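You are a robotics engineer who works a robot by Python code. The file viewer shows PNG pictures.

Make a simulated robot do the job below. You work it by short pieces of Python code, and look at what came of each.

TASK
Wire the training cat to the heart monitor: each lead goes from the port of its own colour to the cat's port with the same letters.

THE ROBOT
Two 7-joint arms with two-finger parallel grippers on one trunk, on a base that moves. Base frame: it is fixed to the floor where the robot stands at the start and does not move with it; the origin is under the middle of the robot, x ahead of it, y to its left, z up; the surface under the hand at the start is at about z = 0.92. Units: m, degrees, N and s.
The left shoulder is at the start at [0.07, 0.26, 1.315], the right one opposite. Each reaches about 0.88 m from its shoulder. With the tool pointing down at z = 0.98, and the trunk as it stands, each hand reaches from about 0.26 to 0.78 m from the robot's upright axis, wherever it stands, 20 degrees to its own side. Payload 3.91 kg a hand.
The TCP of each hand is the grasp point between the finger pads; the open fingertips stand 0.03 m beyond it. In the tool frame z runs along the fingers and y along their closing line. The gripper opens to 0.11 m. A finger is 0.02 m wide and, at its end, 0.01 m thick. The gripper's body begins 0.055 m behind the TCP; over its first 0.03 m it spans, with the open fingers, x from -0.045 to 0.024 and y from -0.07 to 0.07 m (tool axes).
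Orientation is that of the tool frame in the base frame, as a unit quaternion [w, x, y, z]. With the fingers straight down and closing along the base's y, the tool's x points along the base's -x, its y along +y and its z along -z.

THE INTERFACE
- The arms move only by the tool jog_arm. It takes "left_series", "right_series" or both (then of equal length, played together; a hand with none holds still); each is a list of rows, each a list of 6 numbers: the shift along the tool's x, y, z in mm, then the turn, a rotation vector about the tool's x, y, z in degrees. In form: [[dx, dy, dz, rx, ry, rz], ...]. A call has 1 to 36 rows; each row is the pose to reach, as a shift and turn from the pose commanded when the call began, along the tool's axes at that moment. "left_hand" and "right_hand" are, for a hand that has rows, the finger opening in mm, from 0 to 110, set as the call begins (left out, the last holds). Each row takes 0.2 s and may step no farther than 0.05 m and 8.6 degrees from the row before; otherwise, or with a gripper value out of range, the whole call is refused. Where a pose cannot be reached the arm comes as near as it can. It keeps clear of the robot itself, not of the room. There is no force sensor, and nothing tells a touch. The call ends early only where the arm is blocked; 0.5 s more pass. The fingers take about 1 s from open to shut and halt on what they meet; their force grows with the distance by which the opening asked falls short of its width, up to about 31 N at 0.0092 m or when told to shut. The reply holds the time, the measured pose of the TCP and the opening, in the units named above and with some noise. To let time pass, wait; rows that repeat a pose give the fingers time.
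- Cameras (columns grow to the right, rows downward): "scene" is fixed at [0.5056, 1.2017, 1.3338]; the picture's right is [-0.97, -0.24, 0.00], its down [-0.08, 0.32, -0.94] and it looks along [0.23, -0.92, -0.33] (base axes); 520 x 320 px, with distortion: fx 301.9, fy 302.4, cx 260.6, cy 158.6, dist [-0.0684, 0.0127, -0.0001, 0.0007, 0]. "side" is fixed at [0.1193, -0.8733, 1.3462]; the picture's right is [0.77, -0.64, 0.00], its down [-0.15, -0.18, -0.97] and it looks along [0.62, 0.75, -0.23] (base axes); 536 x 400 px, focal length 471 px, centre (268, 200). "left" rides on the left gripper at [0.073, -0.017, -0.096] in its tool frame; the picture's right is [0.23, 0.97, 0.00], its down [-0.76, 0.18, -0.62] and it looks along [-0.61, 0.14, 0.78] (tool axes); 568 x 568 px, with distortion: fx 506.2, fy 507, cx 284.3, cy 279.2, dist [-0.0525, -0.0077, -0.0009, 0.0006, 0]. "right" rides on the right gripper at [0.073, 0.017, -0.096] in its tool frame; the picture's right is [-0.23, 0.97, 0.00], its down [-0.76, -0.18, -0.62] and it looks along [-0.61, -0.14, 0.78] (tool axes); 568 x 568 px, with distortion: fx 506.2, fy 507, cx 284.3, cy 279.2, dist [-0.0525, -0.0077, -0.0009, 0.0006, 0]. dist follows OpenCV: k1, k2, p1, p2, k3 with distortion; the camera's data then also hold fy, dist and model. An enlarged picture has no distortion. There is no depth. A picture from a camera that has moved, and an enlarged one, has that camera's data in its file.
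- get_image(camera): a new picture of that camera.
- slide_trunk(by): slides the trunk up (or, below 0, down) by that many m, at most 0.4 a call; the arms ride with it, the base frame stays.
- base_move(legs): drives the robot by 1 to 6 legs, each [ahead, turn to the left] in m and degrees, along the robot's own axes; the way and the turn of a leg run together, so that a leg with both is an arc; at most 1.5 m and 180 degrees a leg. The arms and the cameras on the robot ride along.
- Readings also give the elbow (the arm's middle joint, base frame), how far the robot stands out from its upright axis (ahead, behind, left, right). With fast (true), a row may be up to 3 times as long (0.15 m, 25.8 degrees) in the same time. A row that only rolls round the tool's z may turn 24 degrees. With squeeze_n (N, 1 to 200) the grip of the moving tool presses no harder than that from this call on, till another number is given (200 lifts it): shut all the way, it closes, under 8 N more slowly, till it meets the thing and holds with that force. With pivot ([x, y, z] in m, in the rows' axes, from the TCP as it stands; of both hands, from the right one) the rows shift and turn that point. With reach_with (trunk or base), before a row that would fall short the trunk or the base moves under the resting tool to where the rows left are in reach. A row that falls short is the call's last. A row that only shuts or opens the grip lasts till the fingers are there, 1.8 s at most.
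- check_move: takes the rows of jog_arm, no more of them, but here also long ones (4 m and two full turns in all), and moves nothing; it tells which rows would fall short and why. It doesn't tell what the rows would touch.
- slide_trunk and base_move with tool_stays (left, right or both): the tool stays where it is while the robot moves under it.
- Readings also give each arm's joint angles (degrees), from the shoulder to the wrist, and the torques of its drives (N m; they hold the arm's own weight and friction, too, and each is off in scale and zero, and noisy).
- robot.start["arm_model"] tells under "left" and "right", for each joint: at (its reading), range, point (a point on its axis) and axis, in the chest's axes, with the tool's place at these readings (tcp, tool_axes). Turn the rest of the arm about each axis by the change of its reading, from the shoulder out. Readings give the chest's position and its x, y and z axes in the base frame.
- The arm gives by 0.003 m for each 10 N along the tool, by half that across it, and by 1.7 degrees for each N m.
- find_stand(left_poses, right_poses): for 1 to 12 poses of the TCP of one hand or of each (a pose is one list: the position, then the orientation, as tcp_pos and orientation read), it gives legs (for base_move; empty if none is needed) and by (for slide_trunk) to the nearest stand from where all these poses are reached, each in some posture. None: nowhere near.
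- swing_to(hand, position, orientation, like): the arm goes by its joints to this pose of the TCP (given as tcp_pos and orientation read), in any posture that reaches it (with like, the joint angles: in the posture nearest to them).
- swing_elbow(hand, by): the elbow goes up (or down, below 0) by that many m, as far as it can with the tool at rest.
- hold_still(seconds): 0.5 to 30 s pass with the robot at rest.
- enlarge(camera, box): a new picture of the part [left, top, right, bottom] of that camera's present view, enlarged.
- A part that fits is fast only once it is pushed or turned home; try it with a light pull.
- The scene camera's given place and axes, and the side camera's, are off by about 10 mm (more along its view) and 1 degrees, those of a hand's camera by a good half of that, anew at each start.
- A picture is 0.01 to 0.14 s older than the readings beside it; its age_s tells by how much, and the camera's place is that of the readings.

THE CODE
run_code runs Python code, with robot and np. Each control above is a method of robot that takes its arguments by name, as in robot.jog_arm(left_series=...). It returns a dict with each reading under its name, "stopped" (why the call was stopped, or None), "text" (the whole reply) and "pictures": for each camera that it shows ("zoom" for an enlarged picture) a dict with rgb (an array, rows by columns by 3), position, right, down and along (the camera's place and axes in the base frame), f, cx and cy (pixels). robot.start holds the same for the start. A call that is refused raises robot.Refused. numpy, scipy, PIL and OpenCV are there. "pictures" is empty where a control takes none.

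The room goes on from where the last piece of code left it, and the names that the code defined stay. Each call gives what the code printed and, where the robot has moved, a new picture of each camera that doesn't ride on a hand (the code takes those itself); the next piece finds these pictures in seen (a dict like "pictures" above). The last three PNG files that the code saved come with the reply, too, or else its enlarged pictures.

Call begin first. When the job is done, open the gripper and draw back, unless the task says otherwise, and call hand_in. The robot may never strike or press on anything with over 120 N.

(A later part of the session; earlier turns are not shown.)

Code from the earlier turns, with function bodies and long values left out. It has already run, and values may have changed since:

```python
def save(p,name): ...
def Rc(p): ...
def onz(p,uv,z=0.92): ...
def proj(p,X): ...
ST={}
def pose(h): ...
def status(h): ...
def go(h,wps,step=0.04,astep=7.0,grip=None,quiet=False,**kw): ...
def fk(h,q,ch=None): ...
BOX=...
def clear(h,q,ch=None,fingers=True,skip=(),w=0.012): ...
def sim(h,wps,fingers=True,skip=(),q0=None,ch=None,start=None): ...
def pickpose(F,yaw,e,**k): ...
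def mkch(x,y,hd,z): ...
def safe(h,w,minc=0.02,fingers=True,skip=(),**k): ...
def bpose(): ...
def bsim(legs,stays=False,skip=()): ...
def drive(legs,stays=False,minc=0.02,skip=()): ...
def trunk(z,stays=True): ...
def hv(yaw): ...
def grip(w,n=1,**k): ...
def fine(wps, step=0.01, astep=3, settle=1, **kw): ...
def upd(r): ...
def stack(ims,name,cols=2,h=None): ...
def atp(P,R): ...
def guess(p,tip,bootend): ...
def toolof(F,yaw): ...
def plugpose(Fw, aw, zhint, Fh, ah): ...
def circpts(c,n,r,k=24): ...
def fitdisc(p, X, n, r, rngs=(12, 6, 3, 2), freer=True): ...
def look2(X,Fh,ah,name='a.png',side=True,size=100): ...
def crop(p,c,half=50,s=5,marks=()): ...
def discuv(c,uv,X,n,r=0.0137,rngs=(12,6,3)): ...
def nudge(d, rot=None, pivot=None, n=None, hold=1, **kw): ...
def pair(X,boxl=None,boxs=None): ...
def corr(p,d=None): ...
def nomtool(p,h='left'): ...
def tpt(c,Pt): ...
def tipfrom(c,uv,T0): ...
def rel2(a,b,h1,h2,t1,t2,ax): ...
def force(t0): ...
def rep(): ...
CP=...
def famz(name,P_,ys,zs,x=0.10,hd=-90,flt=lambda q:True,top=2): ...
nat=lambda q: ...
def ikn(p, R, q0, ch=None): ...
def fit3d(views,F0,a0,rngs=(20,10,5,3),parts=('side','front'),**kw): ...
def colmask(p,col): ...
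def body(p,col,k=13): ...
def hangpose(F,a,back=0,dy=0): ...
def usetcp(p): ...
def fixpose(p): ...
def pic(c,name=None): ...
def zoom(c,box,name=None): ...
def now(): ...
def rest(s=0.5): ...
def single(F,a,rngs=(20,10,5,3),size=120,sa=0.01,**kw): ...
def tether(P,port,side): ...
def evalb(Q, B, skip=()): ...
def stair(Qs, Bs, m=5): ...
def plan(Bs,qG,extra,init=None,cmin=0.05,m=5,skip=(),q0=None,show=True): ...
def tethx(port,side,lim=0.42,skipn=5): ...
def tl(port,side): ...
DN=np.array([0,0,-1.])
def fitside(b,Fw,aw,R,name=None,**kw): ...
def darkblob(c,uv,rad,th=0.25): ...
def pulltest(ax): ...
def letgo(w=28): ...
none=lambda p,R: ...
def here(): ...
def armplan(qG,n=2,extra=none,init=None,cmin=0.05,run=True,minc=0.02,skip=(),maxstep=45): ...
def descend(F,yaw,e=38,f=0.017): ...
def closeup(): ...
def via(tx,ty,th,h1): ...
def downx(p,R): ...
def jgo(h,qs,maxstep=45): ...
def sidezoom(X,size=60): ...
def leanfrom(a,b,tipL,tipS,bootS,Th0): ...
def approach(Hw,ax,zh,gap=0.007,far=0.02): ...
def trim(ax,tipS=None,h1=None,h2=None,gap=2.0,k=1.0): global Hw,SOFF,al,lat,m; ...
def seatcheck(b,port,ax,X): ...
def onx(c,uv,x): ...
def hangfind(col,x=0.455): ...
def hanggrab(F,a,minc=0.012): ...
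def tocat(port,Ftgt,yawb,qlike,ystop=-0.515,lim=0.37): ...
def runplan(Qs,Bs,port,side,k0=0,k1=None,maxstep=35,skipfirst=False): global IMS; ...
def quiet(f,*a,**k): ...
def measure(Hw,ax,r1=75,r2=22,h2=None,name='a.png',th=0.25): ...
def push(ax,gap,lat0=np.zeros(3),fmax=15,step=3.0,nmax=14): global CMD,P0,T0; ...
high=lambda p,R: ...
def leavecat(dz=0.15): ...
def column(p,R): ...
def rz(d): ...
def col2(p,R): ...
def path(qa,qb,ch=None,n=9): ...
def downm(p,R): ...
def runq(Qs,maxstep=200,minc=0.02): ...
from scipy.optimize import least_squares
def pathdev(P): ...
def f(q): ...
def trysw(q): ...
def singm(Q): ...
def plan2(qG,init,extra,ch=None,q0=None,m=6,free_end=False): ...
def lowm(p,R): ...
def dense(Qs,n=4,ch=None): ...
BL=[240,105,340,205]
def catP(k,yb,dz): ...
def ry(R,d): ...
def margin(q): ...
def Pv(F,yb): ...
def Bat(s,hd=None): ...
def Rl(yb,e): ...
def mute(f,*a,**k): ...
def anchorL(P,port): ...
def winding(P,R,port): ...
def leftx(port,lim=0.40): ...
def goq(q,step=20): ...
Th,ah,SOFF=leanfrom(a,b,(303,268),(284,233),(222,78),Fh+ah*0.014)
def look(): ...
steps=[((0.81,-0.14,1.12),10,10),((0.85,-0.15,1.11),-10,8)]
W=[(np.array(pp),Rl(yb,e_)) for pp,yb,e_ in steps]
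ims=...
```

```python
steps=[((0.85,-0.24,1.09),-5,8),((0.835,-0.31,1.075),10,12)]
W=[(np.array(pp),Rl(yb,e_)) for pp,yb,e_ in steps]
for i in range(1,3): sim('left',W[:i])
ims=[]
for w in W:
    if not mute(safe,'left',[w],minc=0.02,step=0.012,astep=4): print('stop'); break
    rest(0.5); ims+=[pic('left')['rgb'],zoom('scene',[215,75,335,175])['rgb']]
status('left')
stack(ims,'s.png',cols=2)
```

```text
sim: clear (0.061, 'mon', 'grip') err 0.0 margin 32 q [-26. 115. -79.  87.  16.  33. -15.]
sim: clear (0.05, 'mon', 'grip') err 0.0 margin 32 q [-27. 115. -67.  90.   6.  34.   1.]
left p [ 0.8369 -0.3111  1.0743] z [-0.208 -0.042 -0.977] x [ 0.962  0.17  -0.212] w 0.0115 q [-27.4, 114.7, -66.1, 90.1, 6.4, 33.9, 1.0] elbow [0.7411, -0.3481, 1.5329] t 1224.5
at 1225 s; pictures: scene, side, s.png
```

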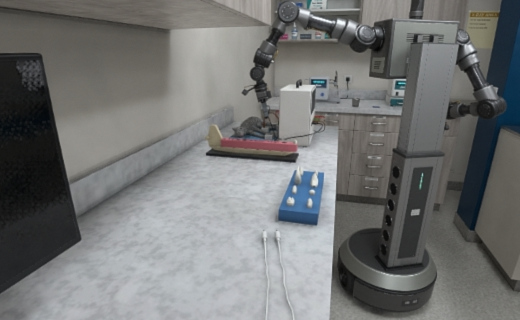

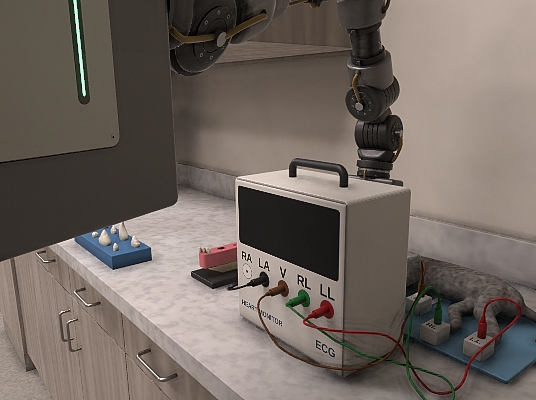

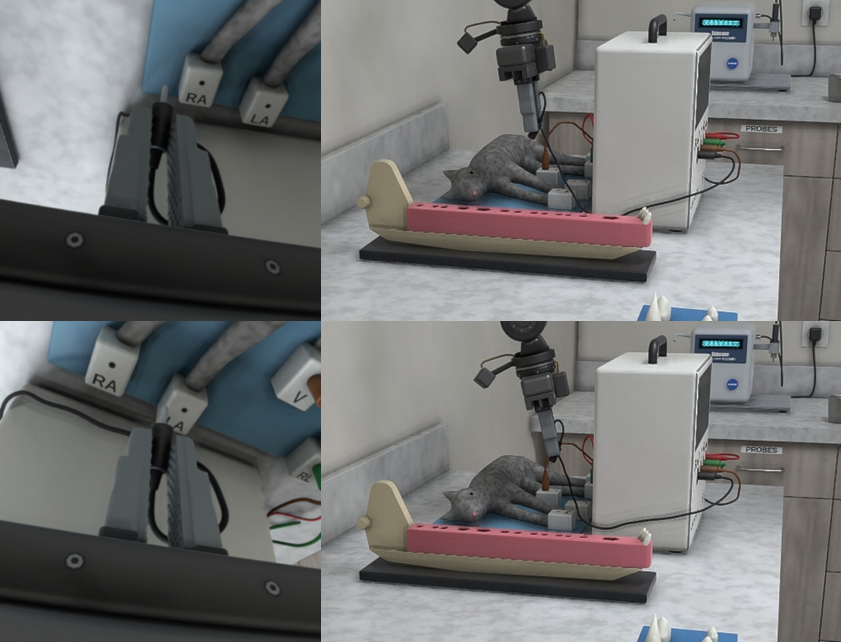

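```python
ZHc=-hv(np.radians(22))
W=[catP('LA',18,0.075),catP('LA',22,0.045)]
sim('left',W)
print(mute(safe,'left',W,minc=0.005,step=0.01,astep=3)); rest(1); status('left')
a=corr(pic('left','l.png')); print(proj(a,CP['LA']))
z=zoom('left',BL,'a.png'); s=zoom('scene',[245,105,295,150],'z.png')
```

```text
sim: clear (0.038, 'mon', 'grip') err 0.0 margin 31 q [-35.  99. -49.  69.  -1.  66.   8.]
True
left p [ 0.8169 -0.3328  1.0372] z [-0.564 -0.225 -0.794] x [ 0.737  0.297 -0.607] w 0.0115 q [-34.8, 99.5, -48.5, 69.2, -1.9, 65.7, 7.6] elbow [0.745, -0.3103, 1.4437] t 1228.8
[[305.9966  73.5035]]
at 1229 s; pictures: scene, side, l.png, a.png, z.png
```

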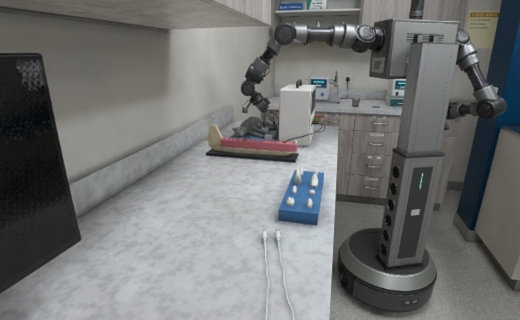

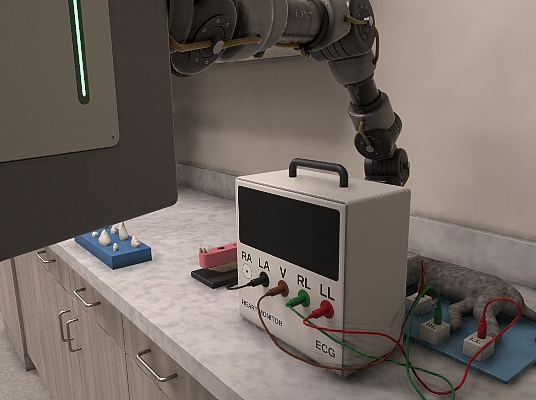

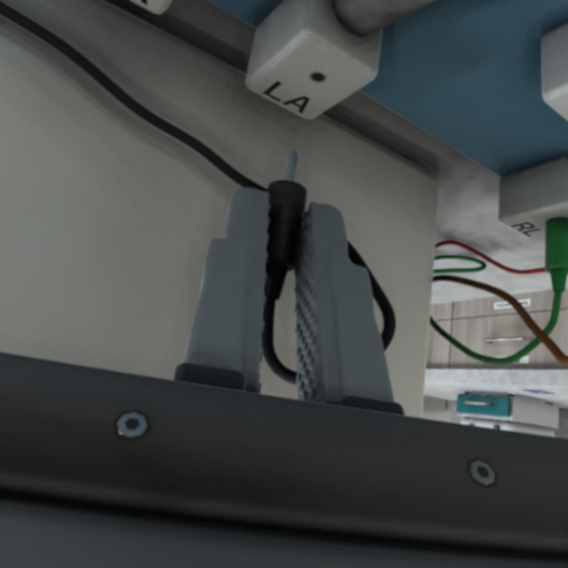

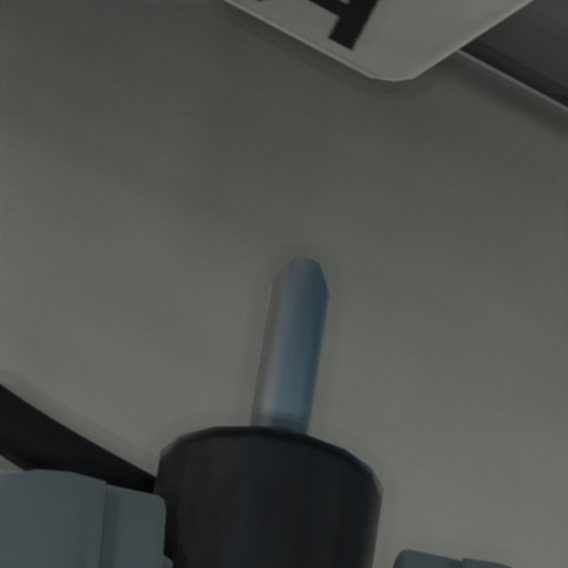

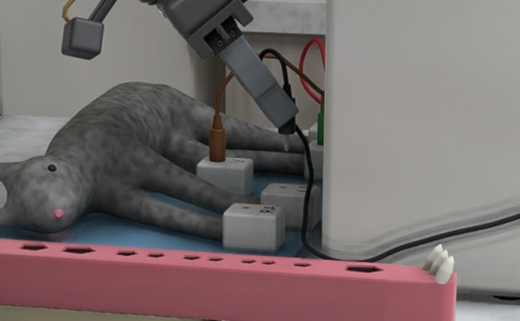

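```python
z=corr(zoom('left',[277,37,357,117])); u=proj(z,onz(a,(317.5,77),0.956))[0]
h=darkblob(z,u,40); print(h)
h=h[0] if isinstance(h,tuple) else h
X=onz(z,h,0.956); print(X,CP['LA']); CP['LA']=X; Hw=X
print(approach(Hw,DN,ZHc))
rest(1)
def scz(X,size=86):
    u=proj(pic('scene'),X)[0]+SCOFF
    return zoom('scene',[int(u[0]-size/2),int(u[1]-size*0.31),int(u[0]+size/2),int(u[1]+size*0.31)])
SCOFF=np.array([272,132.])-proj(pic('scene'),Hw)[0]; print(SCOFF)
def both():
    a=corr(zoom('left',BL)); s=scz(Hw)
    return a,s
a,s=both()
print(proj(a,Hw))
stack([crop(a,(300,235),100,4),crop(s,(260,160),33,12)],'a.png')
```

```text
(array([288.1983, 286.2122]), array([ 248,  256,   80,   62, 3756], dtype=int32))
[ 0.7989 -0.345   0.956 ] [ 0.7976 -0.3409  0.956 ]
sim: clear (0.014, 'cat', 'grip') err 0.0076 margin 1 q [-65.  95. -15.  64. -10.  64.   2.]
NOT MOVED
False
[-5.0983  3.7177]
[[ 441.4625 -160.4489]]
at 1230 s; pictures: scene, side, a.png
```

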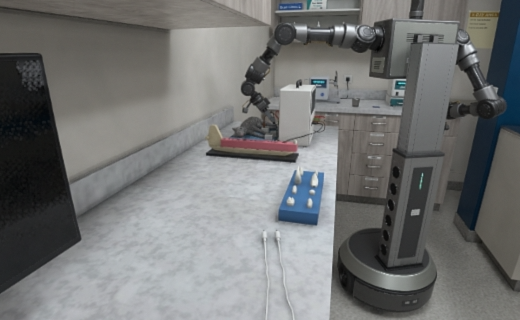

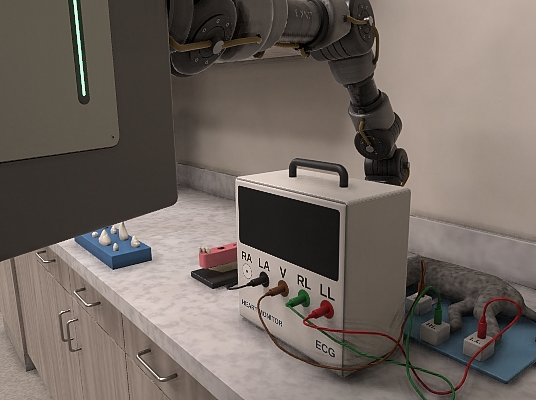

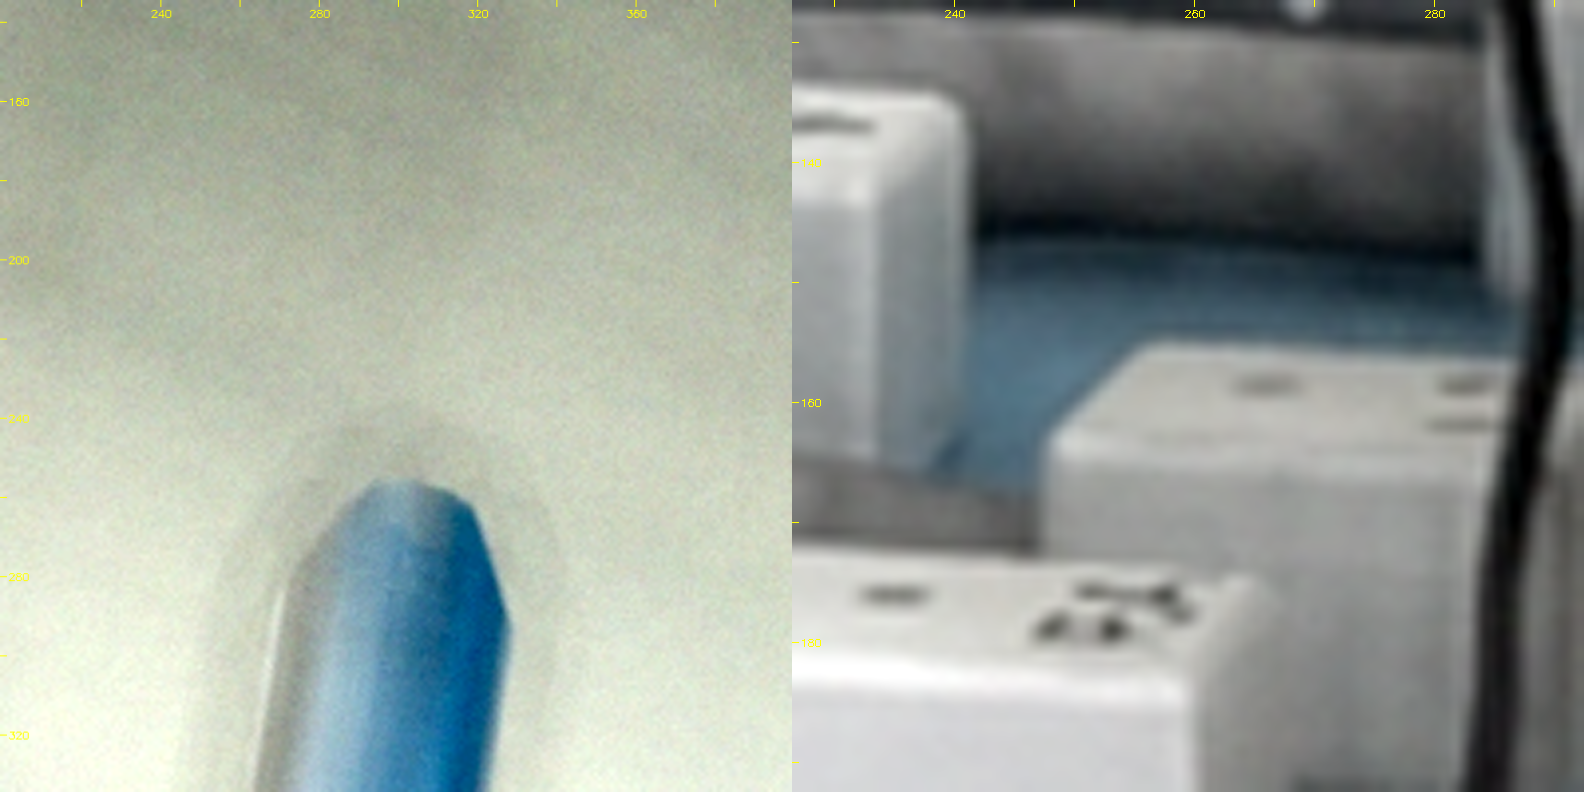

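```python
qa=np.array(ST['left_joint angles']); p_,R_=fk('left',qa)[:2]
curve=[qa]
q=qa.copy()
for i in range(7):
    g=q+np.array([12,0,-9,0,-7,0,-4.]); q=ikn(p_,R_,g); curve.append(q)
    print(q.round(),fk('left',q)[2][3].round(3),clear('left',q), 'middip',(fk('left',(q+curve[-2])/2)[0]-p_).round(4))
for q in curve[3:]:
    print(q.round(),end=' '); sim('left',[catP('LA',22,0.02),catP('LA',22,-0.005)],q0=q)
```

```text
[-30.  99. -49.  69. -12.  66.   1.] [ 0.744 -0.307  1.441] (0.036, 'mon', 'grip') middip [ 0.0003  0.0001 -0.0002]
[-25.  97. -49.  68. -21.  65.  -6.] [ 0.743 -0.302  1.437] (0.036, 'mon', 'grip') middip [ 0.0003  0.0002 -0.0002]
[-21.  96. -49.  67. -31.  65. -12.] [ 0.742 -0.298  1.431] (0.036, 'mon', 'grip') middip [ 0.0003  0.0002 -0.0002]
[-18.  95. -48.  65. -40.  64. -19.] [ 0.741 -0.295  1.423] (0.036, 'mon', 'grip') middip [ 0.0003  0.0001 -0.0002]
[-17.  93. -45.  63. -48.  63. -25.] [ 0.741 -0.294  1.416] (0.036, 'mon', 'grip') middip [ 0.0003  0.0001 -0.0002]
[-18.  92. -42.  61. -52.  62. -28.] [ 0.741 -0.293  1.411] (0.036, 'mon', 'grip') middip [ 0.0001 -0.     -0.0001]
[-18.  92. -42.  61. -53.  62. -28.] [ 0.741 -0.293  1.41 ] (0.036, 'mon', 'grip') middip [ 0. -0.  0.]
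[-21.  96. -49.  67. -31.  65. -12.] sim: clear (0.008, 'legs', 'grip') err 0.011 margin 1 q [-65.  95. -14.  65. -11.  63.   1.]
[-18.  95. -48.  65. -40.  64. -19.] sim: clear (0.008, 'legs', 'grip') err 0.011 margin 1 q [-65.  95. -14.  65. -11.  63.   1.]
[-17.  93. -45.  63. -48.  63. -25.] sim: clear (0.008, 'legs', 'grip') err 0.011 margin 1 q [-65.  95. -14.  65. -11.  63.   1.]
[-18.  92. -42.  61. -52.  62. -28.] sim: clear (0.008, 'legs', 'grip') err 0.011 margin 1 q [-65.  95. -14.  65. -11.  63.   1.]
[-18.  92. -42.  61. -53.  62. -28.] sim: clear (0.008, 'legs', 'grip') err 0.011 margin 1 q [-65.  95. -14.  65. -11.  63.   1.]
at 1230 s; pictures: none, as the robot has not moved
```

```python
for zt in (1.37,1.33,1.29):
    q=qa.copy()
    for z_ in np.linspace(1.42,zt,6): q=ikn(p_,R_,q,mkch(*bpose(),z_))
    ch=mkch(*bpose(),zt); print(zt,q.round(),clear('left',q,ch),clear('left',q,ch,fingers=False))
    for dz in (0.03,0.015,0.0,-0.01):
        q=ikn(*catP('LA',22,dz),q,ch); print('     ',dz,q.round(),fk('left',q,ch)[2][3].round(2),clear('left',q,ch,skip=('legs',)))
    print(clear('right',np.array(ST['right_joint angles']),ch))
```

```text
1.37 [-20. 106. -65.  74.   3.  67.  11.] (0.036, 'mon', 'grip') (0.039, 'brownc', 'grip')
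      0.03 [-24. 104. -60.  72.   2.  68.  11.] [ 0.74 -0.32  1.42] (0.03, 'brownc', 'grip')
      0.015 [-28. 102. -56.  71.   1.  67.  10.] [ 0.74 -0.31  1.41] (0.022, 'cat', 'grip')
      0.0 [-33. 100. -50.  69.  -1.  67.   9.] [ 0.74 -0.31  1.39] (0.007, 'cat', 'grip')
      -0.01 [-38.  99. -44.  67.  -3.  67.   7.] [ 0.74 -0.31  1.39] (-0.003, 'cat', 'grip')
(0.236, 'rear', 'upper')
1.33 [-15. 111. -70.  78.   4.  69.  13.] (0.036, 'mon', 'grip') (0.039, 'brownc', 'grip')
      0.03 [-17. 109. -68.  76.   4.  69.  13.] [ 0.73 -0.32  1.42] (0.03, 'brownc', 'grip')
      0.015 [-19. 107. -65.  75.   3.  68.  12.] [ 0.74 -0.32  1.4 ] (0.022, 'cat', 'grip')
      0.0 [-22. 105. -63.  73.   3.  68.  12.] [ 0.74 -0.32  1.39] (0.007, 'cat', 'grip')
      -0.01 [-24. 104. -60.  72.   2.  68.  11.] [ 0.74 -0.32  1.38] (-0.003, 'cat', 'grip')
(0.236, 'rear', 'upper')
1.29 [-11. 116. -73.  80.   5.  72.  13.] (0.036, 'mon', 'grip') (0.039, 'brownc', 'grip')
      0.03 [-13. 114. -72.  79.   5.  71.  14.] [ 0.73 -0.32  1.41] (0.03, 'brownc', 'grip')
      0.015 [-14. 112. -70.  78.   4.  70.  13.] [ 0.73 -0.32  1.4 ] (0.022, 'cat', 'grip')
      0.0 [-16. 110. -69.  77.   4.  70.  13.] [ 0.73 -0.32  1.39] (0.007, 'cat', 'grip')
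      -0.01 [-17. 109. -68.  76.   4.  69.  13.] [ 0.73 -0.32  1.38] (-0.003, 'cat', 'grip')
(0.236, 'rear', 'upper')
at 1230 s; pictures: none, as the robot has not moved
```

```python
ch=mkch(*bpose(),1.33); q=np.array([-15,111,-70,78,4,69,13.])
for yb in (22,32,40,48,56):
    P_=catP('LA',yb,0.0); q=ikn(*P_,q,ch)
    cam=P_[0]+P_[1]@np.array([0.073,-0.017,-0.096])
    print(yb,q.round(),cam.round(3),clear('left',q,ch,skip=('legs',)),clear('left',q,ch,skip=('legs','cat')))
s=zoom('scene',[225,100,311,153],'z.png')
```

```text
22 [-22. 105. -63.  73.   3.  68.  11.] [ 0.919 -0.278  1.024] (0.007, 'cat', 'grip') (0.016, 'brownc', 'grip')
32 [ -4. 104. -77.  75.   5.  66.  21.] [ 0.906 -0.258  1.024] (0.007, 'cat', 'grip') (0.025, 'brownc', 'grip')
40 [  8. 105. -89.  77.   9.  63.  29.] [ 0.893 -0.244  1.024] (0.011, 'cat', 'grip') (0.033, 'brownc', 'grip')
48 [ 18. 106. -99.  79.  13.  59.  37.] [ 0.878 -0.232  1.024] (0.024, 'cat', 'grip') (0.028, 'mon', 'fore')
56 [  26.  107. -106.   82.   16.   55.   44.] [ 0.861 -0.222  1.024] (0.018, 'mon', 'fore') (0.018, 'mon', 'fore')
at 1230 s; pictures: z.png
```

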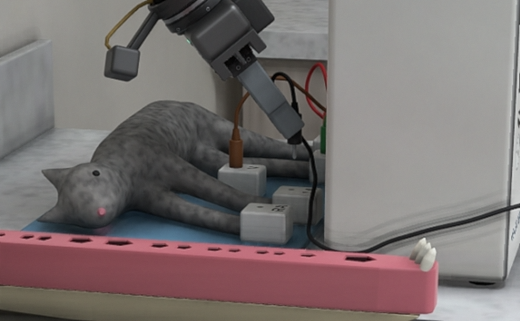

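```python
trunk(1.345,stays=True); print(clear('left',np.array(ST['left_joint angles'])))
ZHc=-hv(np.radians(38))
print(safe('left',[catP('LA',38,0.045)],minc=0.02,step=0.01,astep=3))
print(approach(Hw,DN,ZHc)); rest(1); status('left'); print(clear('left',np.array(ST['left_joint angles']),skip=('legs',)))
a,s=both()
print(proj(a,Hw))
stack([crop(a,(300,215),100,4),crop(s,(266,150),25,16)],'a.png')
```

```text
chest [0.114, -0.439, 1.347]
left p [ 0.8172 -0.3326  1.0374] z [-0.565 -0.227 -0.793] x [ 0.736  0.296 -0.609] w 0.011 q [-17.6, 109.1, -68.1, 77.1, 5.5, 68.0, 13.2] elbow [0.7371, -0.3153, 1.4351] t 1231.7
(0.038, 'mon', 'grip')
sim: clear (0.036, 'mon', 'grip') err 0.0 margin 38 q [  4. 109. -85.  80.   9.  64.  28.]
left p [ 0.8134 -0.3317  1.0383] z [-0.479 -0.372 -0.795] x [ 0.624  0.493 -0.607] w 0.011 q [4.8, 108.6, -85.3, 80.2, 7.6, 63.7, 27.3] elbow [0.7219, -0.2707, 1.4421] t 1233.4
True
sim: clear (0.009, 'cat', 'grip') err 0.0 margin 39 q [  5. 103. -86.  76.   8.  62.  26.]
NOT MOVED
False
left p [ 0.8134 -0.3317  1.0383] z [-0.479 -0.372 -0.795] x [ 0.624  0.493 -0.607] w 0.0112 q [4.8, 108.6, -85.3, 80.1, 7.6, 63.7, 27.2] elbow [0.7219, -0.2707, 1.4421] t 1234.4
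(0.035, 'mon', 'grip')
[[ 403.8092 -201.9579]]
at 1234 s; pictures: scene, side, a.png
```

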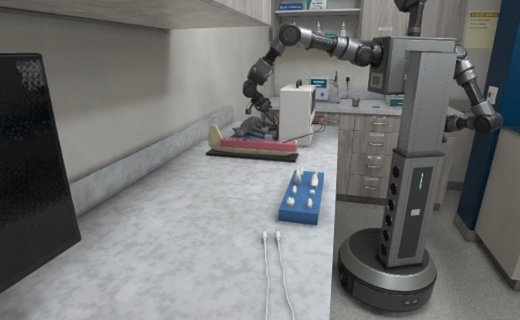

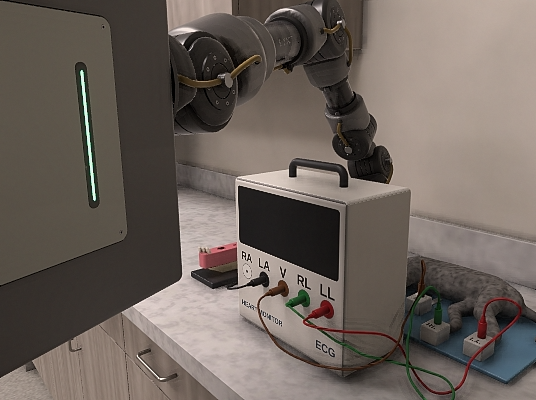

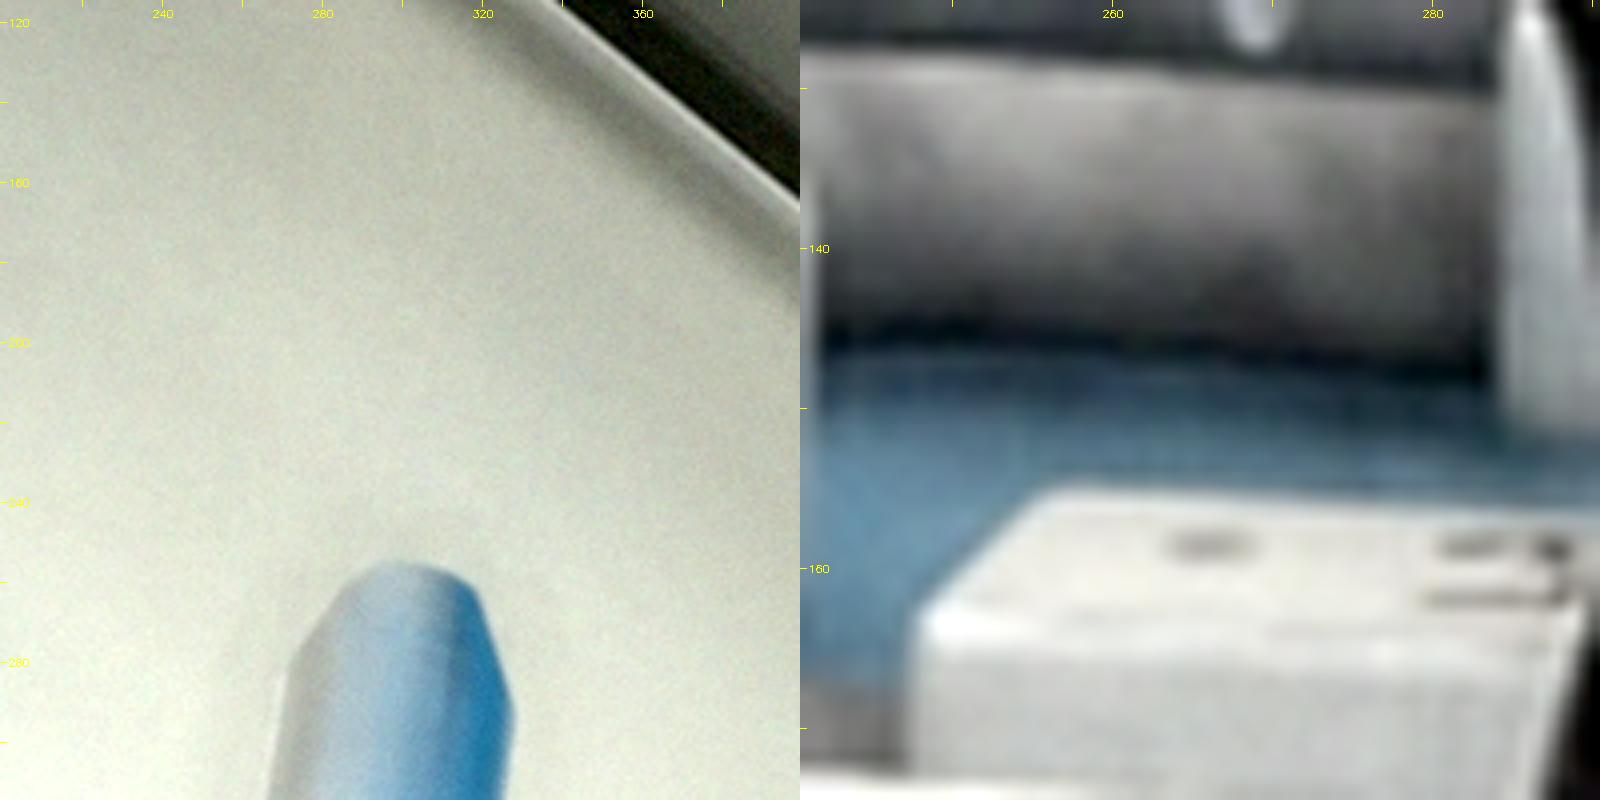

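```python
fine([catP('LA',38,0.014+0.008)],step=0.006); rest(1); status('left')
a,s=both()
print(proj(a,Hw))
stack([crop(a,(300,215),100,4),crop(s,(266,150),25,16)],'a.png')
save(s,'z.png')
```

```text
fine err mm [ 0.3 -0.3 -1.5] deg [-0.25 -0.08  0.06] w 0.0111
left p [ 0.8153 -0.3325  1.0125] z [-0.478 -0.379 -0.792] x [ 0.625  0.486 -0.61 ] w 0.0112 q [5.3, 105.2, -85.9, 77.6, 7.9, 63.0, 26.8] elbow [0.728, -0.273, 1.4188] t 1237.1
[[307.1334 167.6353]]
at 1237 s; pictures: scene, side, a.png, z.png
```

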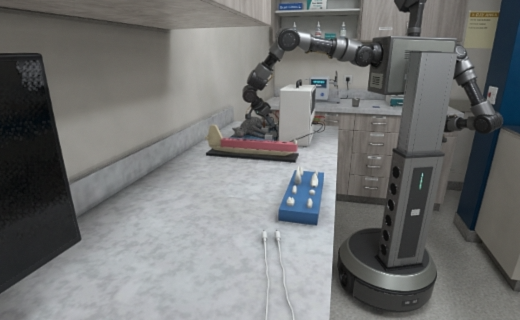

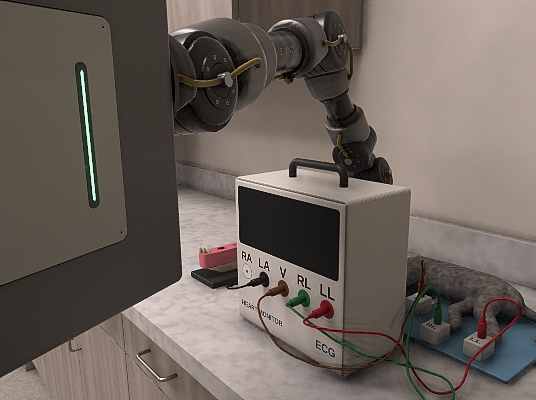

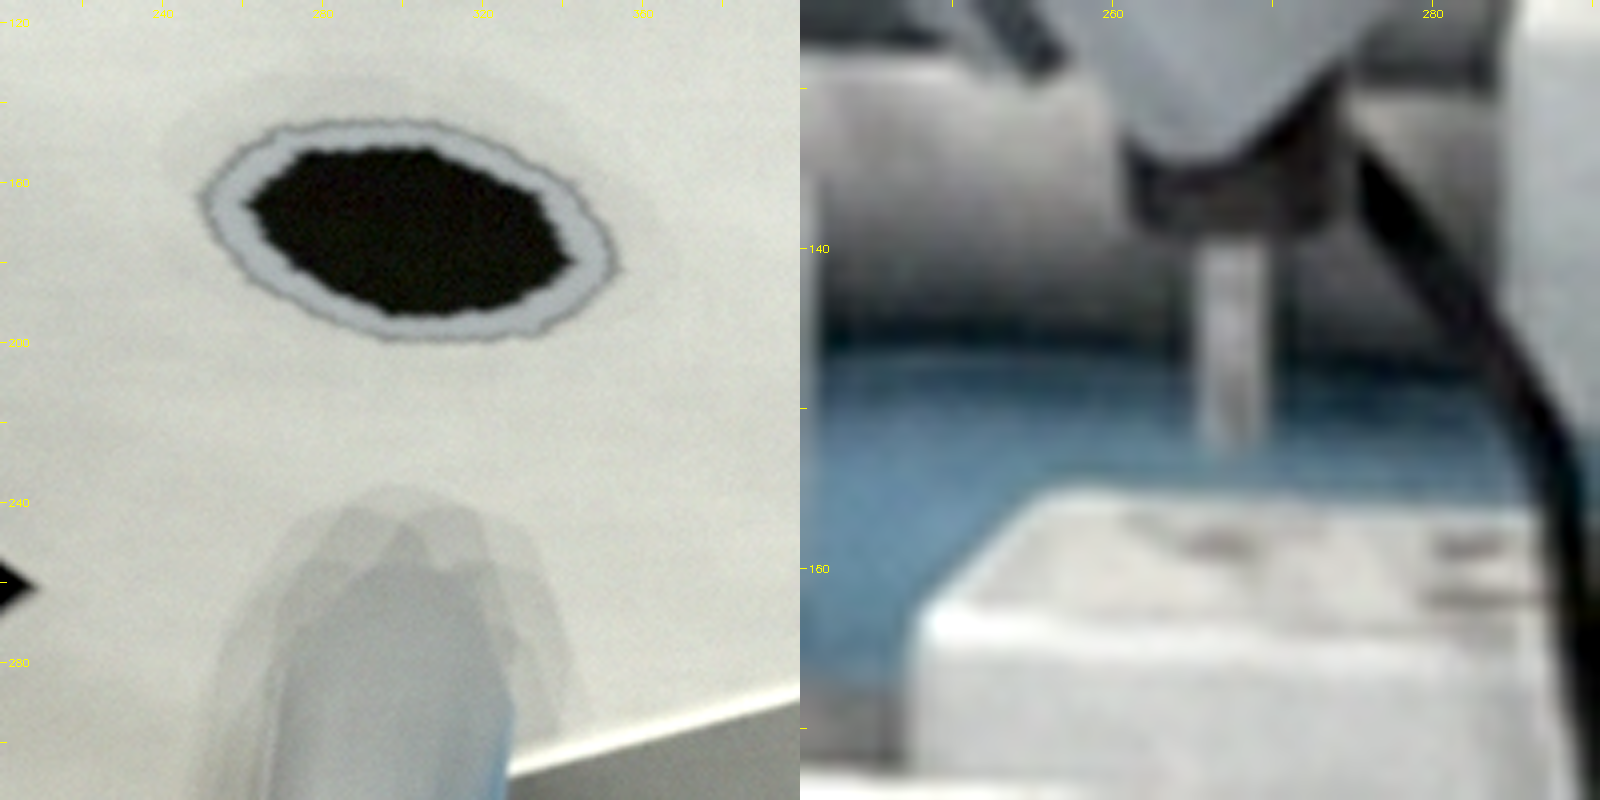

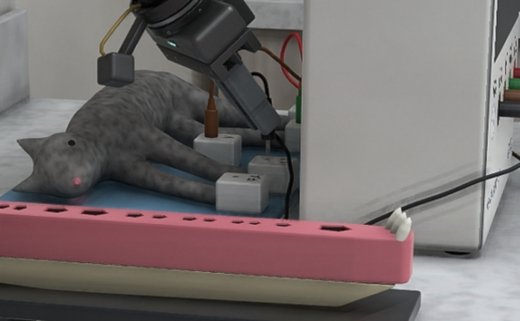

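```python
def relsc(a,s,h1,t1,h2,t2):
    T=tpt(a,Th)
    def f(r):
        r=r/1000
        e1=(proj(a,T+r)[0]-proj(a,T)[0])-(np.array(h1)-np.array(t1))
        e2=(proj(s,T+r)[0]-proj(s,T)[0])-(np.array(h2)-np.array(t2))
        return np.r_[e1/2.0,e2/0.3]
    o=least_squares(f,np.array([0,0,-3.]),diff_step=None,x_scale=1.0,method='lm'); 
    print('hole-tip',o.x.round(2),'res',o.fun.round(2),'sd',np.sqrt(np.diag(np.linalg.inv(o.jac.T@o.jac))).round(2))
    return o.x
r_=relsc(a,s,(301.5,172.3),(303,265),(266.2,158.6),(267.5,152.8))
nudge(r_+np.array([0,0,2.2])); rest(1)
a,s=both()
stack([crop(a,(300,245),100,4),crop(s,(266,150),25,16)],'a.png')
```

```text
hole-tip [ 0.7   1.97 -4.83] res [-0.    0.01 -0.01  0.02] sd [0.21 0.24 0.19]
nudge [ 0.7  2.  -2.6] read [ 1.  -1.3 -2.1] dtorque [ 0.1  0.5  0.2  0.  -0.1 -0.1 -0. ] w 0.0112
at 1239 s; pictures: scene, side, a.png
```

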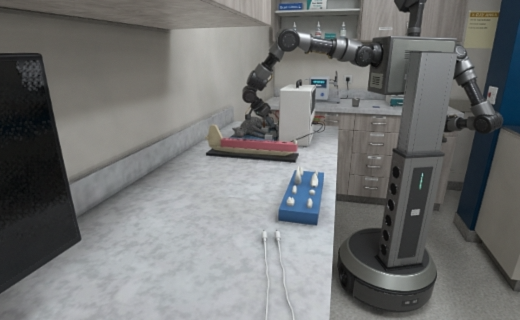

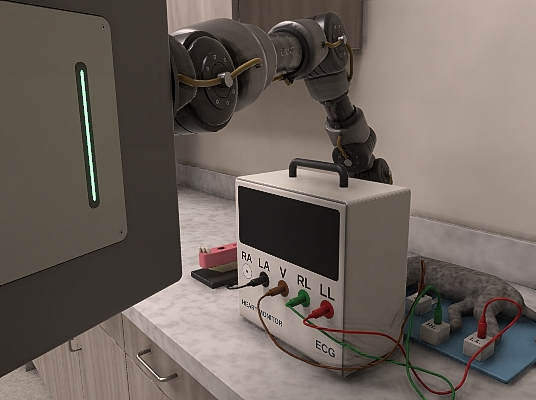

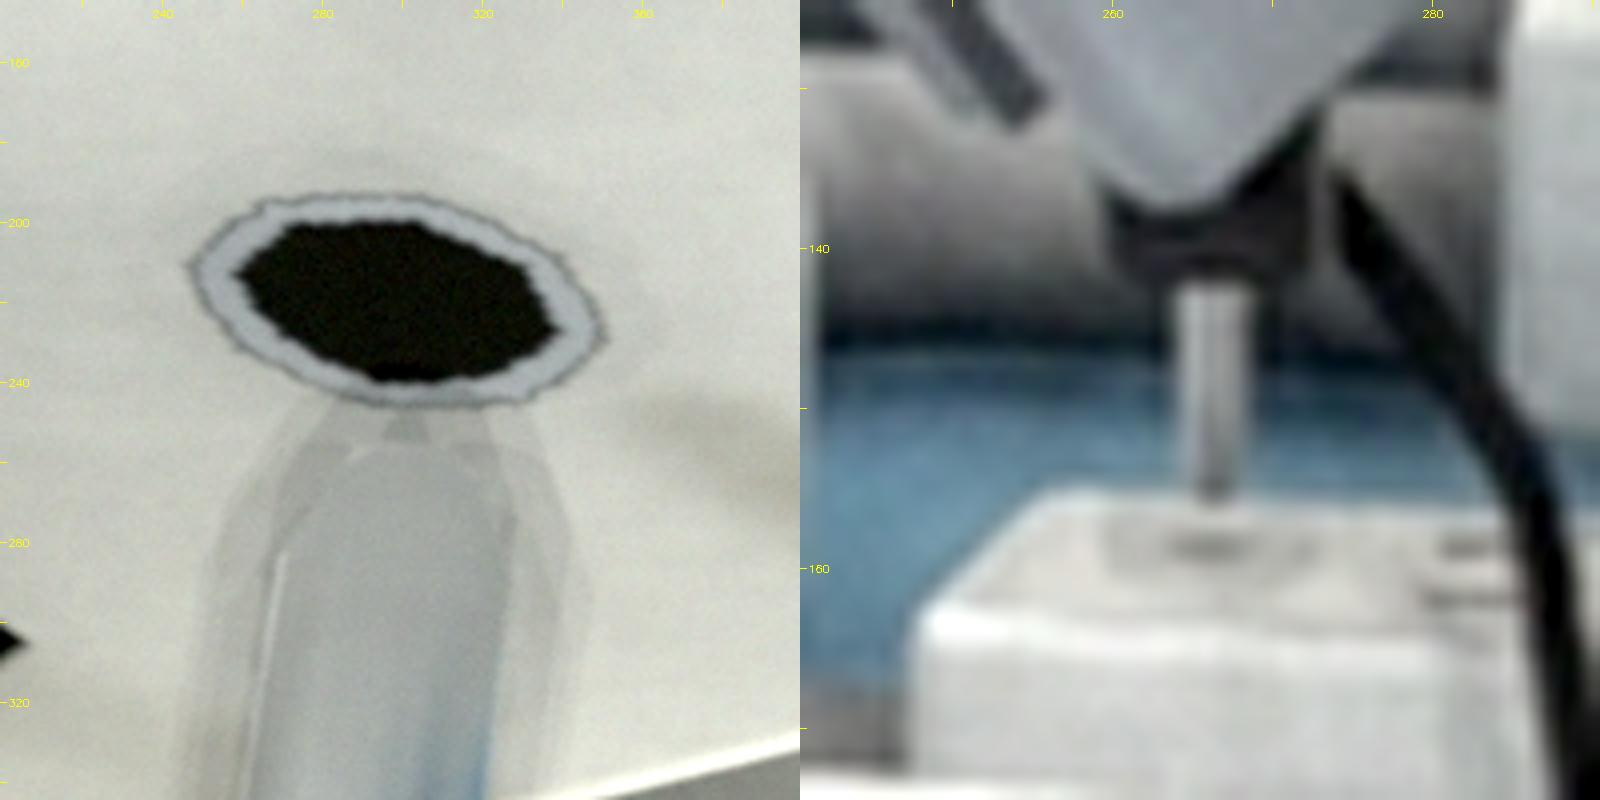

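```python
r_=relsc(a,s,(298.7,219.5),(303,265),(266.2,158.6),(266.4,156.0))
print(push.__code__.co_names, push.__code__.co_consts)
ok=push(DN,-r_[2],np.array([r_[0],r_[1],0])); print(ok)
if ok: print(pulltest(DN))
a=zoom('left',[200,100,400,300]); s=scz(Hw)
stack([a['rgb'],s['rgb']],'a.png'); status('left')
```

```text
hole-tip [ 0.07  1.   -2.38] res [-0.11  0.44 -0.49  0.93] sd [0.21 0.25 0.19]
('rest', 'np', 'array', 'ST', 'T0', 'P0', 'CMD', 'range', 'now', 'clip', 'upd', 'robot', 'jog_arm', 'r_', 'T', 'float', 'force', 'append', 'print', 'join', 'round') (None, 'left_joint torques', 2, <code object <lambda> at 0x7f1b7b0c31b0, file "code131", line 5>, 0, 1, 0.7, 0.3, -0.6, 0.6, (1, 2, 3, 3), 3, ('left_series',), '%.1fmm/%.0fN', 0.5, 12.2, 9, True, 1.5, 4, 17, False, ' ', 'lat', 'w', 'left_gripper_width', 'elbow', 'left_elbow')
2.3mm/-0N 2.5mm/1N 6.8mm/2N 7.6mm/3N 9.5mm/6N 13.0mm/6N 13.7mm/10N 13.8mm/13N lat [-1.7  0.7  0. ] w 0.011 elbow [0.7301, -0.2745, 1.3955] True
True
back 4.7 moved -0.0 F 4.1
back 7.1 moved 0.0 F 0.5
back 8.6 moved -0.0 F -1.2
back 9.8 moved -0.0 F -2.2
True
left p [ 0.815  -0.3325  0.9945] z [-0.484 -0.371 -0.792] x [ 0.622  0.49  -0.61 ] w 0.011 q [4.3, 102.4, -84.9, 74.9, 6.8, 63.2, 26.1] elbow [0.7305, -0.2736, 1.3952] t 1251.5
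at 1252 s; pictures: scene, side, a.png
```

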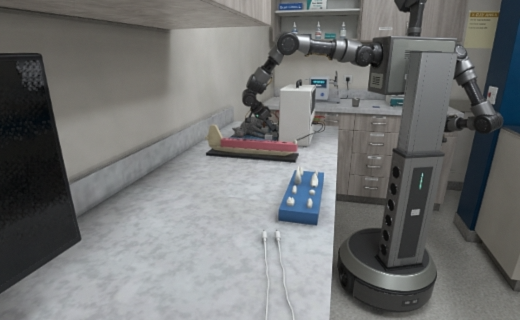

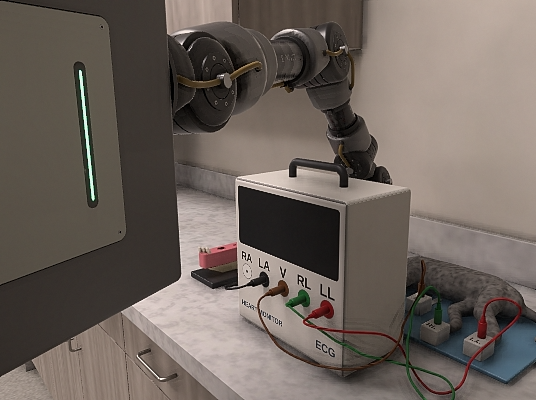

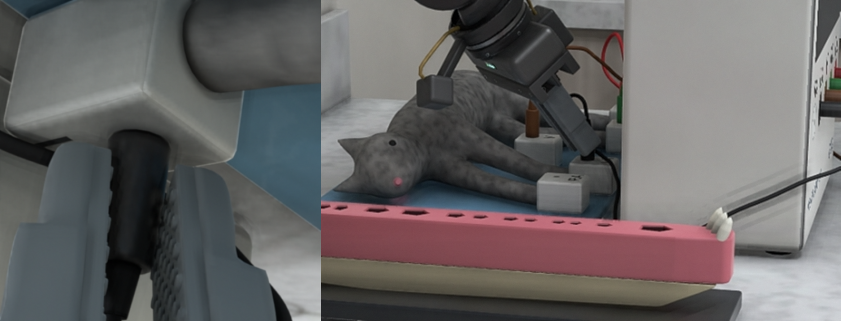

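```python
nudge(np.array([0,0,-2.0])); grip(26,2)
p,R=pose('left')
W=[(p-R[:,2]*0.02+R[:,0]*0.006,R),(p-R[:,2]*0.05+R[:,0]*0.014,R),(p-R[:,2]*0.06+R[:,0]*0.018+np.array([0,0,0.04]),R)]
sim('left',W,skip=('legs',)); go('left',W,step=0.01)
a=pic('left','l.png'); s=scz(Hw); save(s,'z.png')
print(proj(corr(a),CP['RA']))
```

```text
nudge [ 0.  0. -2.] read [0.1 0.  0. ] dtorque [-0.2 -1.3 -0.2  0.1 -0.1 -0.2 -0. ] w 0.0113
sim: clear (0.022, 'cat', 'grip') err 0.0 margin 39 q [ 10. 107. -89.  66.   8.  76.  28.]
left p [ 0.8587 -0.3027  1.0697] z [-0.477 -0.378 -0.794] x [ 0.628  0.485 -0.608] w 0.0261 q [9.5, 107.2, -89.0, 66.8, 8.4, 75.8, 27.8] elbow [0.7202, -0.2634, 1.4282] t 1255.9
[[171.2907 -43.0918]]
at 1256 s; pictures: scene, side, l.png, z.png
```

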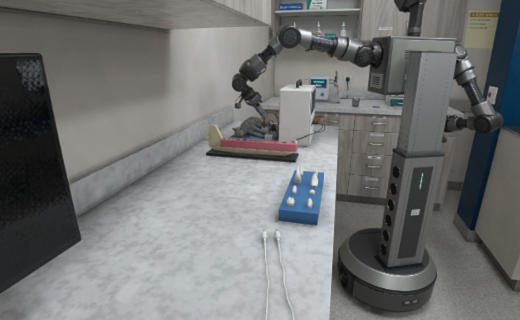

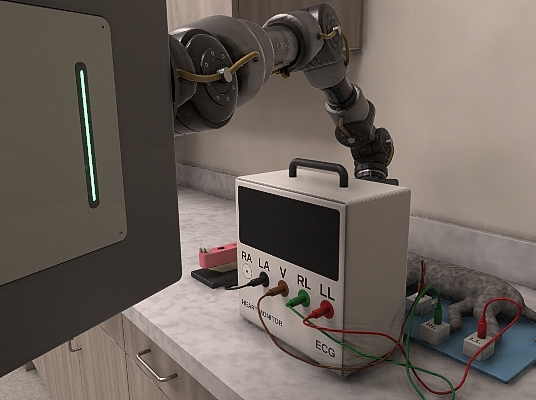

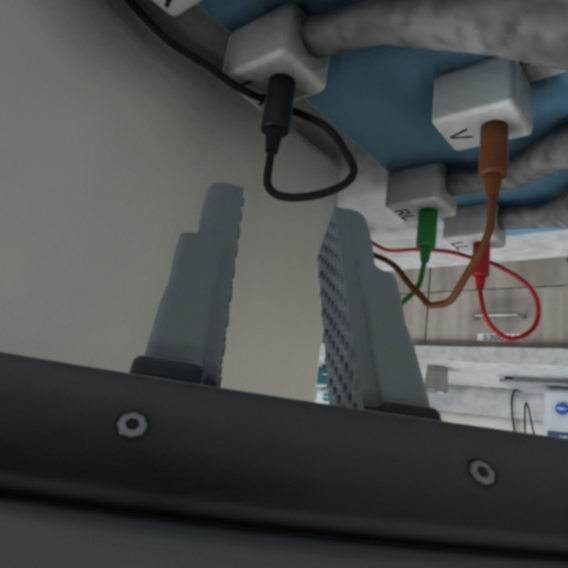

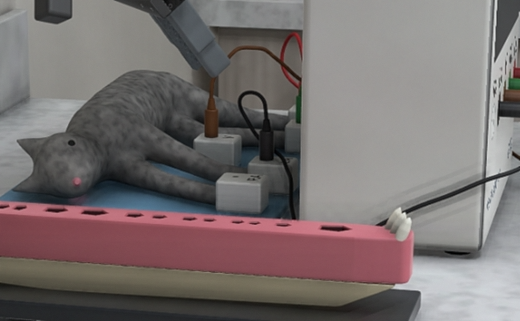

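```python
BOX['blackc']=([0.77,-0.375,0.95],[0.825,-0.32,1.025])
trunk(1.42,stays=False)
try: leavecat(0.05)
except robot.Refused as ex: print(ex)
status('left')
for tgt in ((0.05,0.08,-30),(0.0,0.08,-30),(0.1,0.08,-30)):
    for h1 in (-69,-80,-88):
        l=via(*tgt,h1); print(tgt,h1,np.round(l,3).tolist(),end=' '); bsim(l)
```

```text
chest [0.1121, -0.4394, 1.4157]
left p [ 0.858  -0.3023  1.1417] z [-0.481 -0.374 -0.793] x [ 0.628  0.485 -0.609] w 0.0261 q [9.1, 107.6, -89.3, 66.9, 10.7, 76.2, 29.6] elbow [0.7215, -0.2662, 1.4996] t 1257.4
left p [ 0.8534 -0.3028  1.1667] z [-0.413 -0.326 -0.85 ] x [ 0.673  0.519 -0.526] w 0.0261 q [3.4, 114.5, -86.2, 75.5, 10.6, 68.8, 28.9] elbow [0.7107, -0.2764, 1.5443] t 1258.3
left p [ 0.848  -0.3034  1.1926] z [-0.343 -0.272 -0.899] x [ 0.711  0.551 -0.438] w 0.0261 q [-0.2, 121.0, -84.6, 82.8, 9.8, 62.2, 28.1] elbow [0.6968, -0.289, 1.5825] t 1259.3
cost 1.49 clear 0.044 mon self 0.228
    [ -0. 121. -85.  83.  10.  62.  28.] [ 0.85 -0.3   1.19]
    [ 40.  99. -76.  89.   4.  34.   9.] [ 0.87 -0.62  1.18]
    [ 66.  61. -81.  97.  -6.   3. -10.] [ 0.63 -0.95  1.21]
    [ 88.  22. -88. 105. -15. -30. -30.] [ 0.26 -1.04  1.35]
left p [ 0.263  -1.0385  1.3541] z [-0.511 -0.833 -0.213] x [ 0.631 -0.531  0.565] w 0.0261 q [86.7, 22.0, -86.1, 104.9, -16.2, -30.0, -31.0] elbow [0.6153, -0.7071, 1.3971] t 1265.5
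left p [ 0.263  -1.0385  1.3541] z [-0.511 -0.833 -0.213] x [ 0.631 -0.531  0.565] w 0.0261 q [86.7, 22.0, -86.1, 104.9, -16.2, -30.0, -31.0] elbow [0.6153, -0.7071, 1.3971] t 1265.5
(0.05, 0.08, -30) -69 [[0.0, -0.1], [-0.669, 0.0], [0.0, 39.0], [0.207, 0.0]] bsim (-0.076, 'caster') end [  0.05   0.08 -30.  ] err 0 q [ 87.  22. -86. 105. -16. -30. -31.]
(0.05, 0.08, -30) -80 [[0.0, -11.1], [-0.55, 0.0], [0.0, 50.0], [0.041, 0.0]] bsim (0.052, 'caster') end [  0.05   0.08 -30.  ] err 0 q [ 87.  22. -86. 105. -16. -30. -31.]
(0.05, 0.08, -30) -88 [[0.0, -19.1], [-0.496, 0.0], [0.0, 58.0], [-0.05, 0.0]] bsim (0.004, 'cab', 'upper', 'L', -43) end [  0.05   0.08 -30.  ] err 0 q [ 87.  22. -86. 105. -16. -30. -31.]
(0.0, 0.08, -30) -69 [[0.0, -0.1], [-0.629, 0.0], [0.0, 39.0], [0.133, 0.0]] bsim (-0.037, 'caster') end [ -0.     0.08 -30.  ] err 0 q [ 87.  22. -86. 105. -16. -30. -31.]
(0.0, 0.08, -30) -80 [[0.0, -11.1], [-0.517, 0.0], [0.0, 50.0], [-0.024, 0.0]] bsim (np.float64(0.06), 'base-counter') end [  0.     0.08 -30.  ] err 0 q [ 87.  22. -86. 105. -16. -30. -31.]
(0.0, 0.08, -30) -88 [[0.0, -19.1], [-0.467, 0.0], [0.0, 58.0], [-0.108, 0.0]] bsim (0.003, 'cab', 'upper', 'L', -43) end [ -0.     0.08 -30.  ] err 0 q [ 87.  22. -86. 105. -16. -30. -31.]
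(0.1, 0.08, -30) -69 [[0.0, -0.1], [-0.709, 0.0], [0.0, 39.0], [0.281, 0.0]] bsim (-0.115, 'caster') end [  0.1    0.08 -30.  ] err 0 q [ 87.  22. -86. 105. -16. -30. -31.]
(0.1, 0.08, -30) -80 [[0.0, -11.1], [-0.582, 0.0], [0.0, 50.0], [0.105, 0.0]] bsim (0.006, 'cab', 'upper', 'L', -30) end [  0.1    0.08 -30.  ] err 0 q [ 87.  22. -86. 105. -16. -30. -31.]
(0.1, 0.08, -30) -88 [[0.0, -19.1], [-0.526, 0.0], [0.0, 58.0], [0.009, 0.0]] bsim (0.004, 'cab', 'upper', 'L', -43) end [  0.1    0.08 -30.  ] err 0 q [ 87.  22. -86. 105. -16. -30. -31.]
at 1266 s; pictures: scene, side
```

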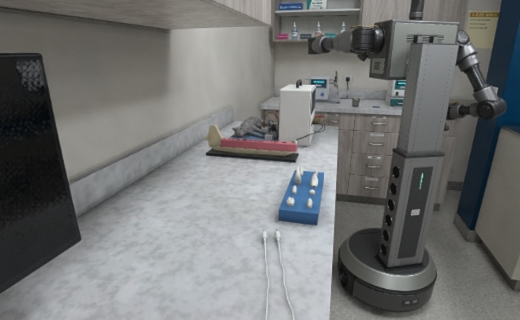

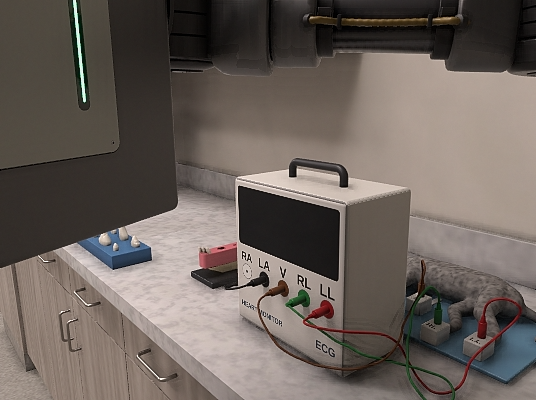

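```python
l=via(0.02,0.08,-30,-80)
print(mute(drive,l,minc=0.03)); print(here())
z=zoom('scene',[235,215,315,265],'z.png')
for zt in (1.2,1.28,1.35):
    ch=mkch(*bpose(),zt)
    for F0 in ((0.649,0.5755,0.9263),(0.617,0.567,0.9263)):
        P_=pickpose(np.array(F0),-74,40); q=ikn(*P_,[39,98,-96,56,28,74,-100],ch)
        print(zt,F0,None if q is None else (q.round(),clear('left',q,ch,fingers=False),clear('left',q,ch,skip=('counter',))), clear('right',np.array(ST['right_joint angles']),ch))
```

```text
True
[np.float64(0.0228), np.float64(0.0724), np.float64(-30.7), 1.4171]
1.2 (0.649, 0.5755, 0.9263) (array([  49.,  101., -107.,   55.,   27.,   76., -103.]), (0.026, 'counter', 'grip'), (0.054, 'teeth', 'grip')) (0.335, 'rear', 'upper')
1.2 (0.617, 0.567, 0.9263) (array([  43.,  105., -107.,   65.,   31.,   71., -103.]), (0.026, 'counter', 'grip'), (0.045, 'teeth', 'grip')) (0.335, 'rear', 'upper')
1.28 (0.649, 0.5755, 0.9263) None (0.335, 'rear', 'upper')
1.28 (0.617, 0.567, 0.9263) (array([  81.,   99., -144.,   57.,   25.,   70., -111.]), (0.026, 'counter', 'grip'), (0.045, 'teeth', 'grip')) (0.335, 'rear', 'upper')
1.35 (0.649, 0.5755, 0.9263) None (0.335, 'rear', 'upper')
1.35 (0.617, 0.567, 0.9263) None (0.335, 'rear', 'upper')
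at 1272 s; pictures: scene, side, z.png
```

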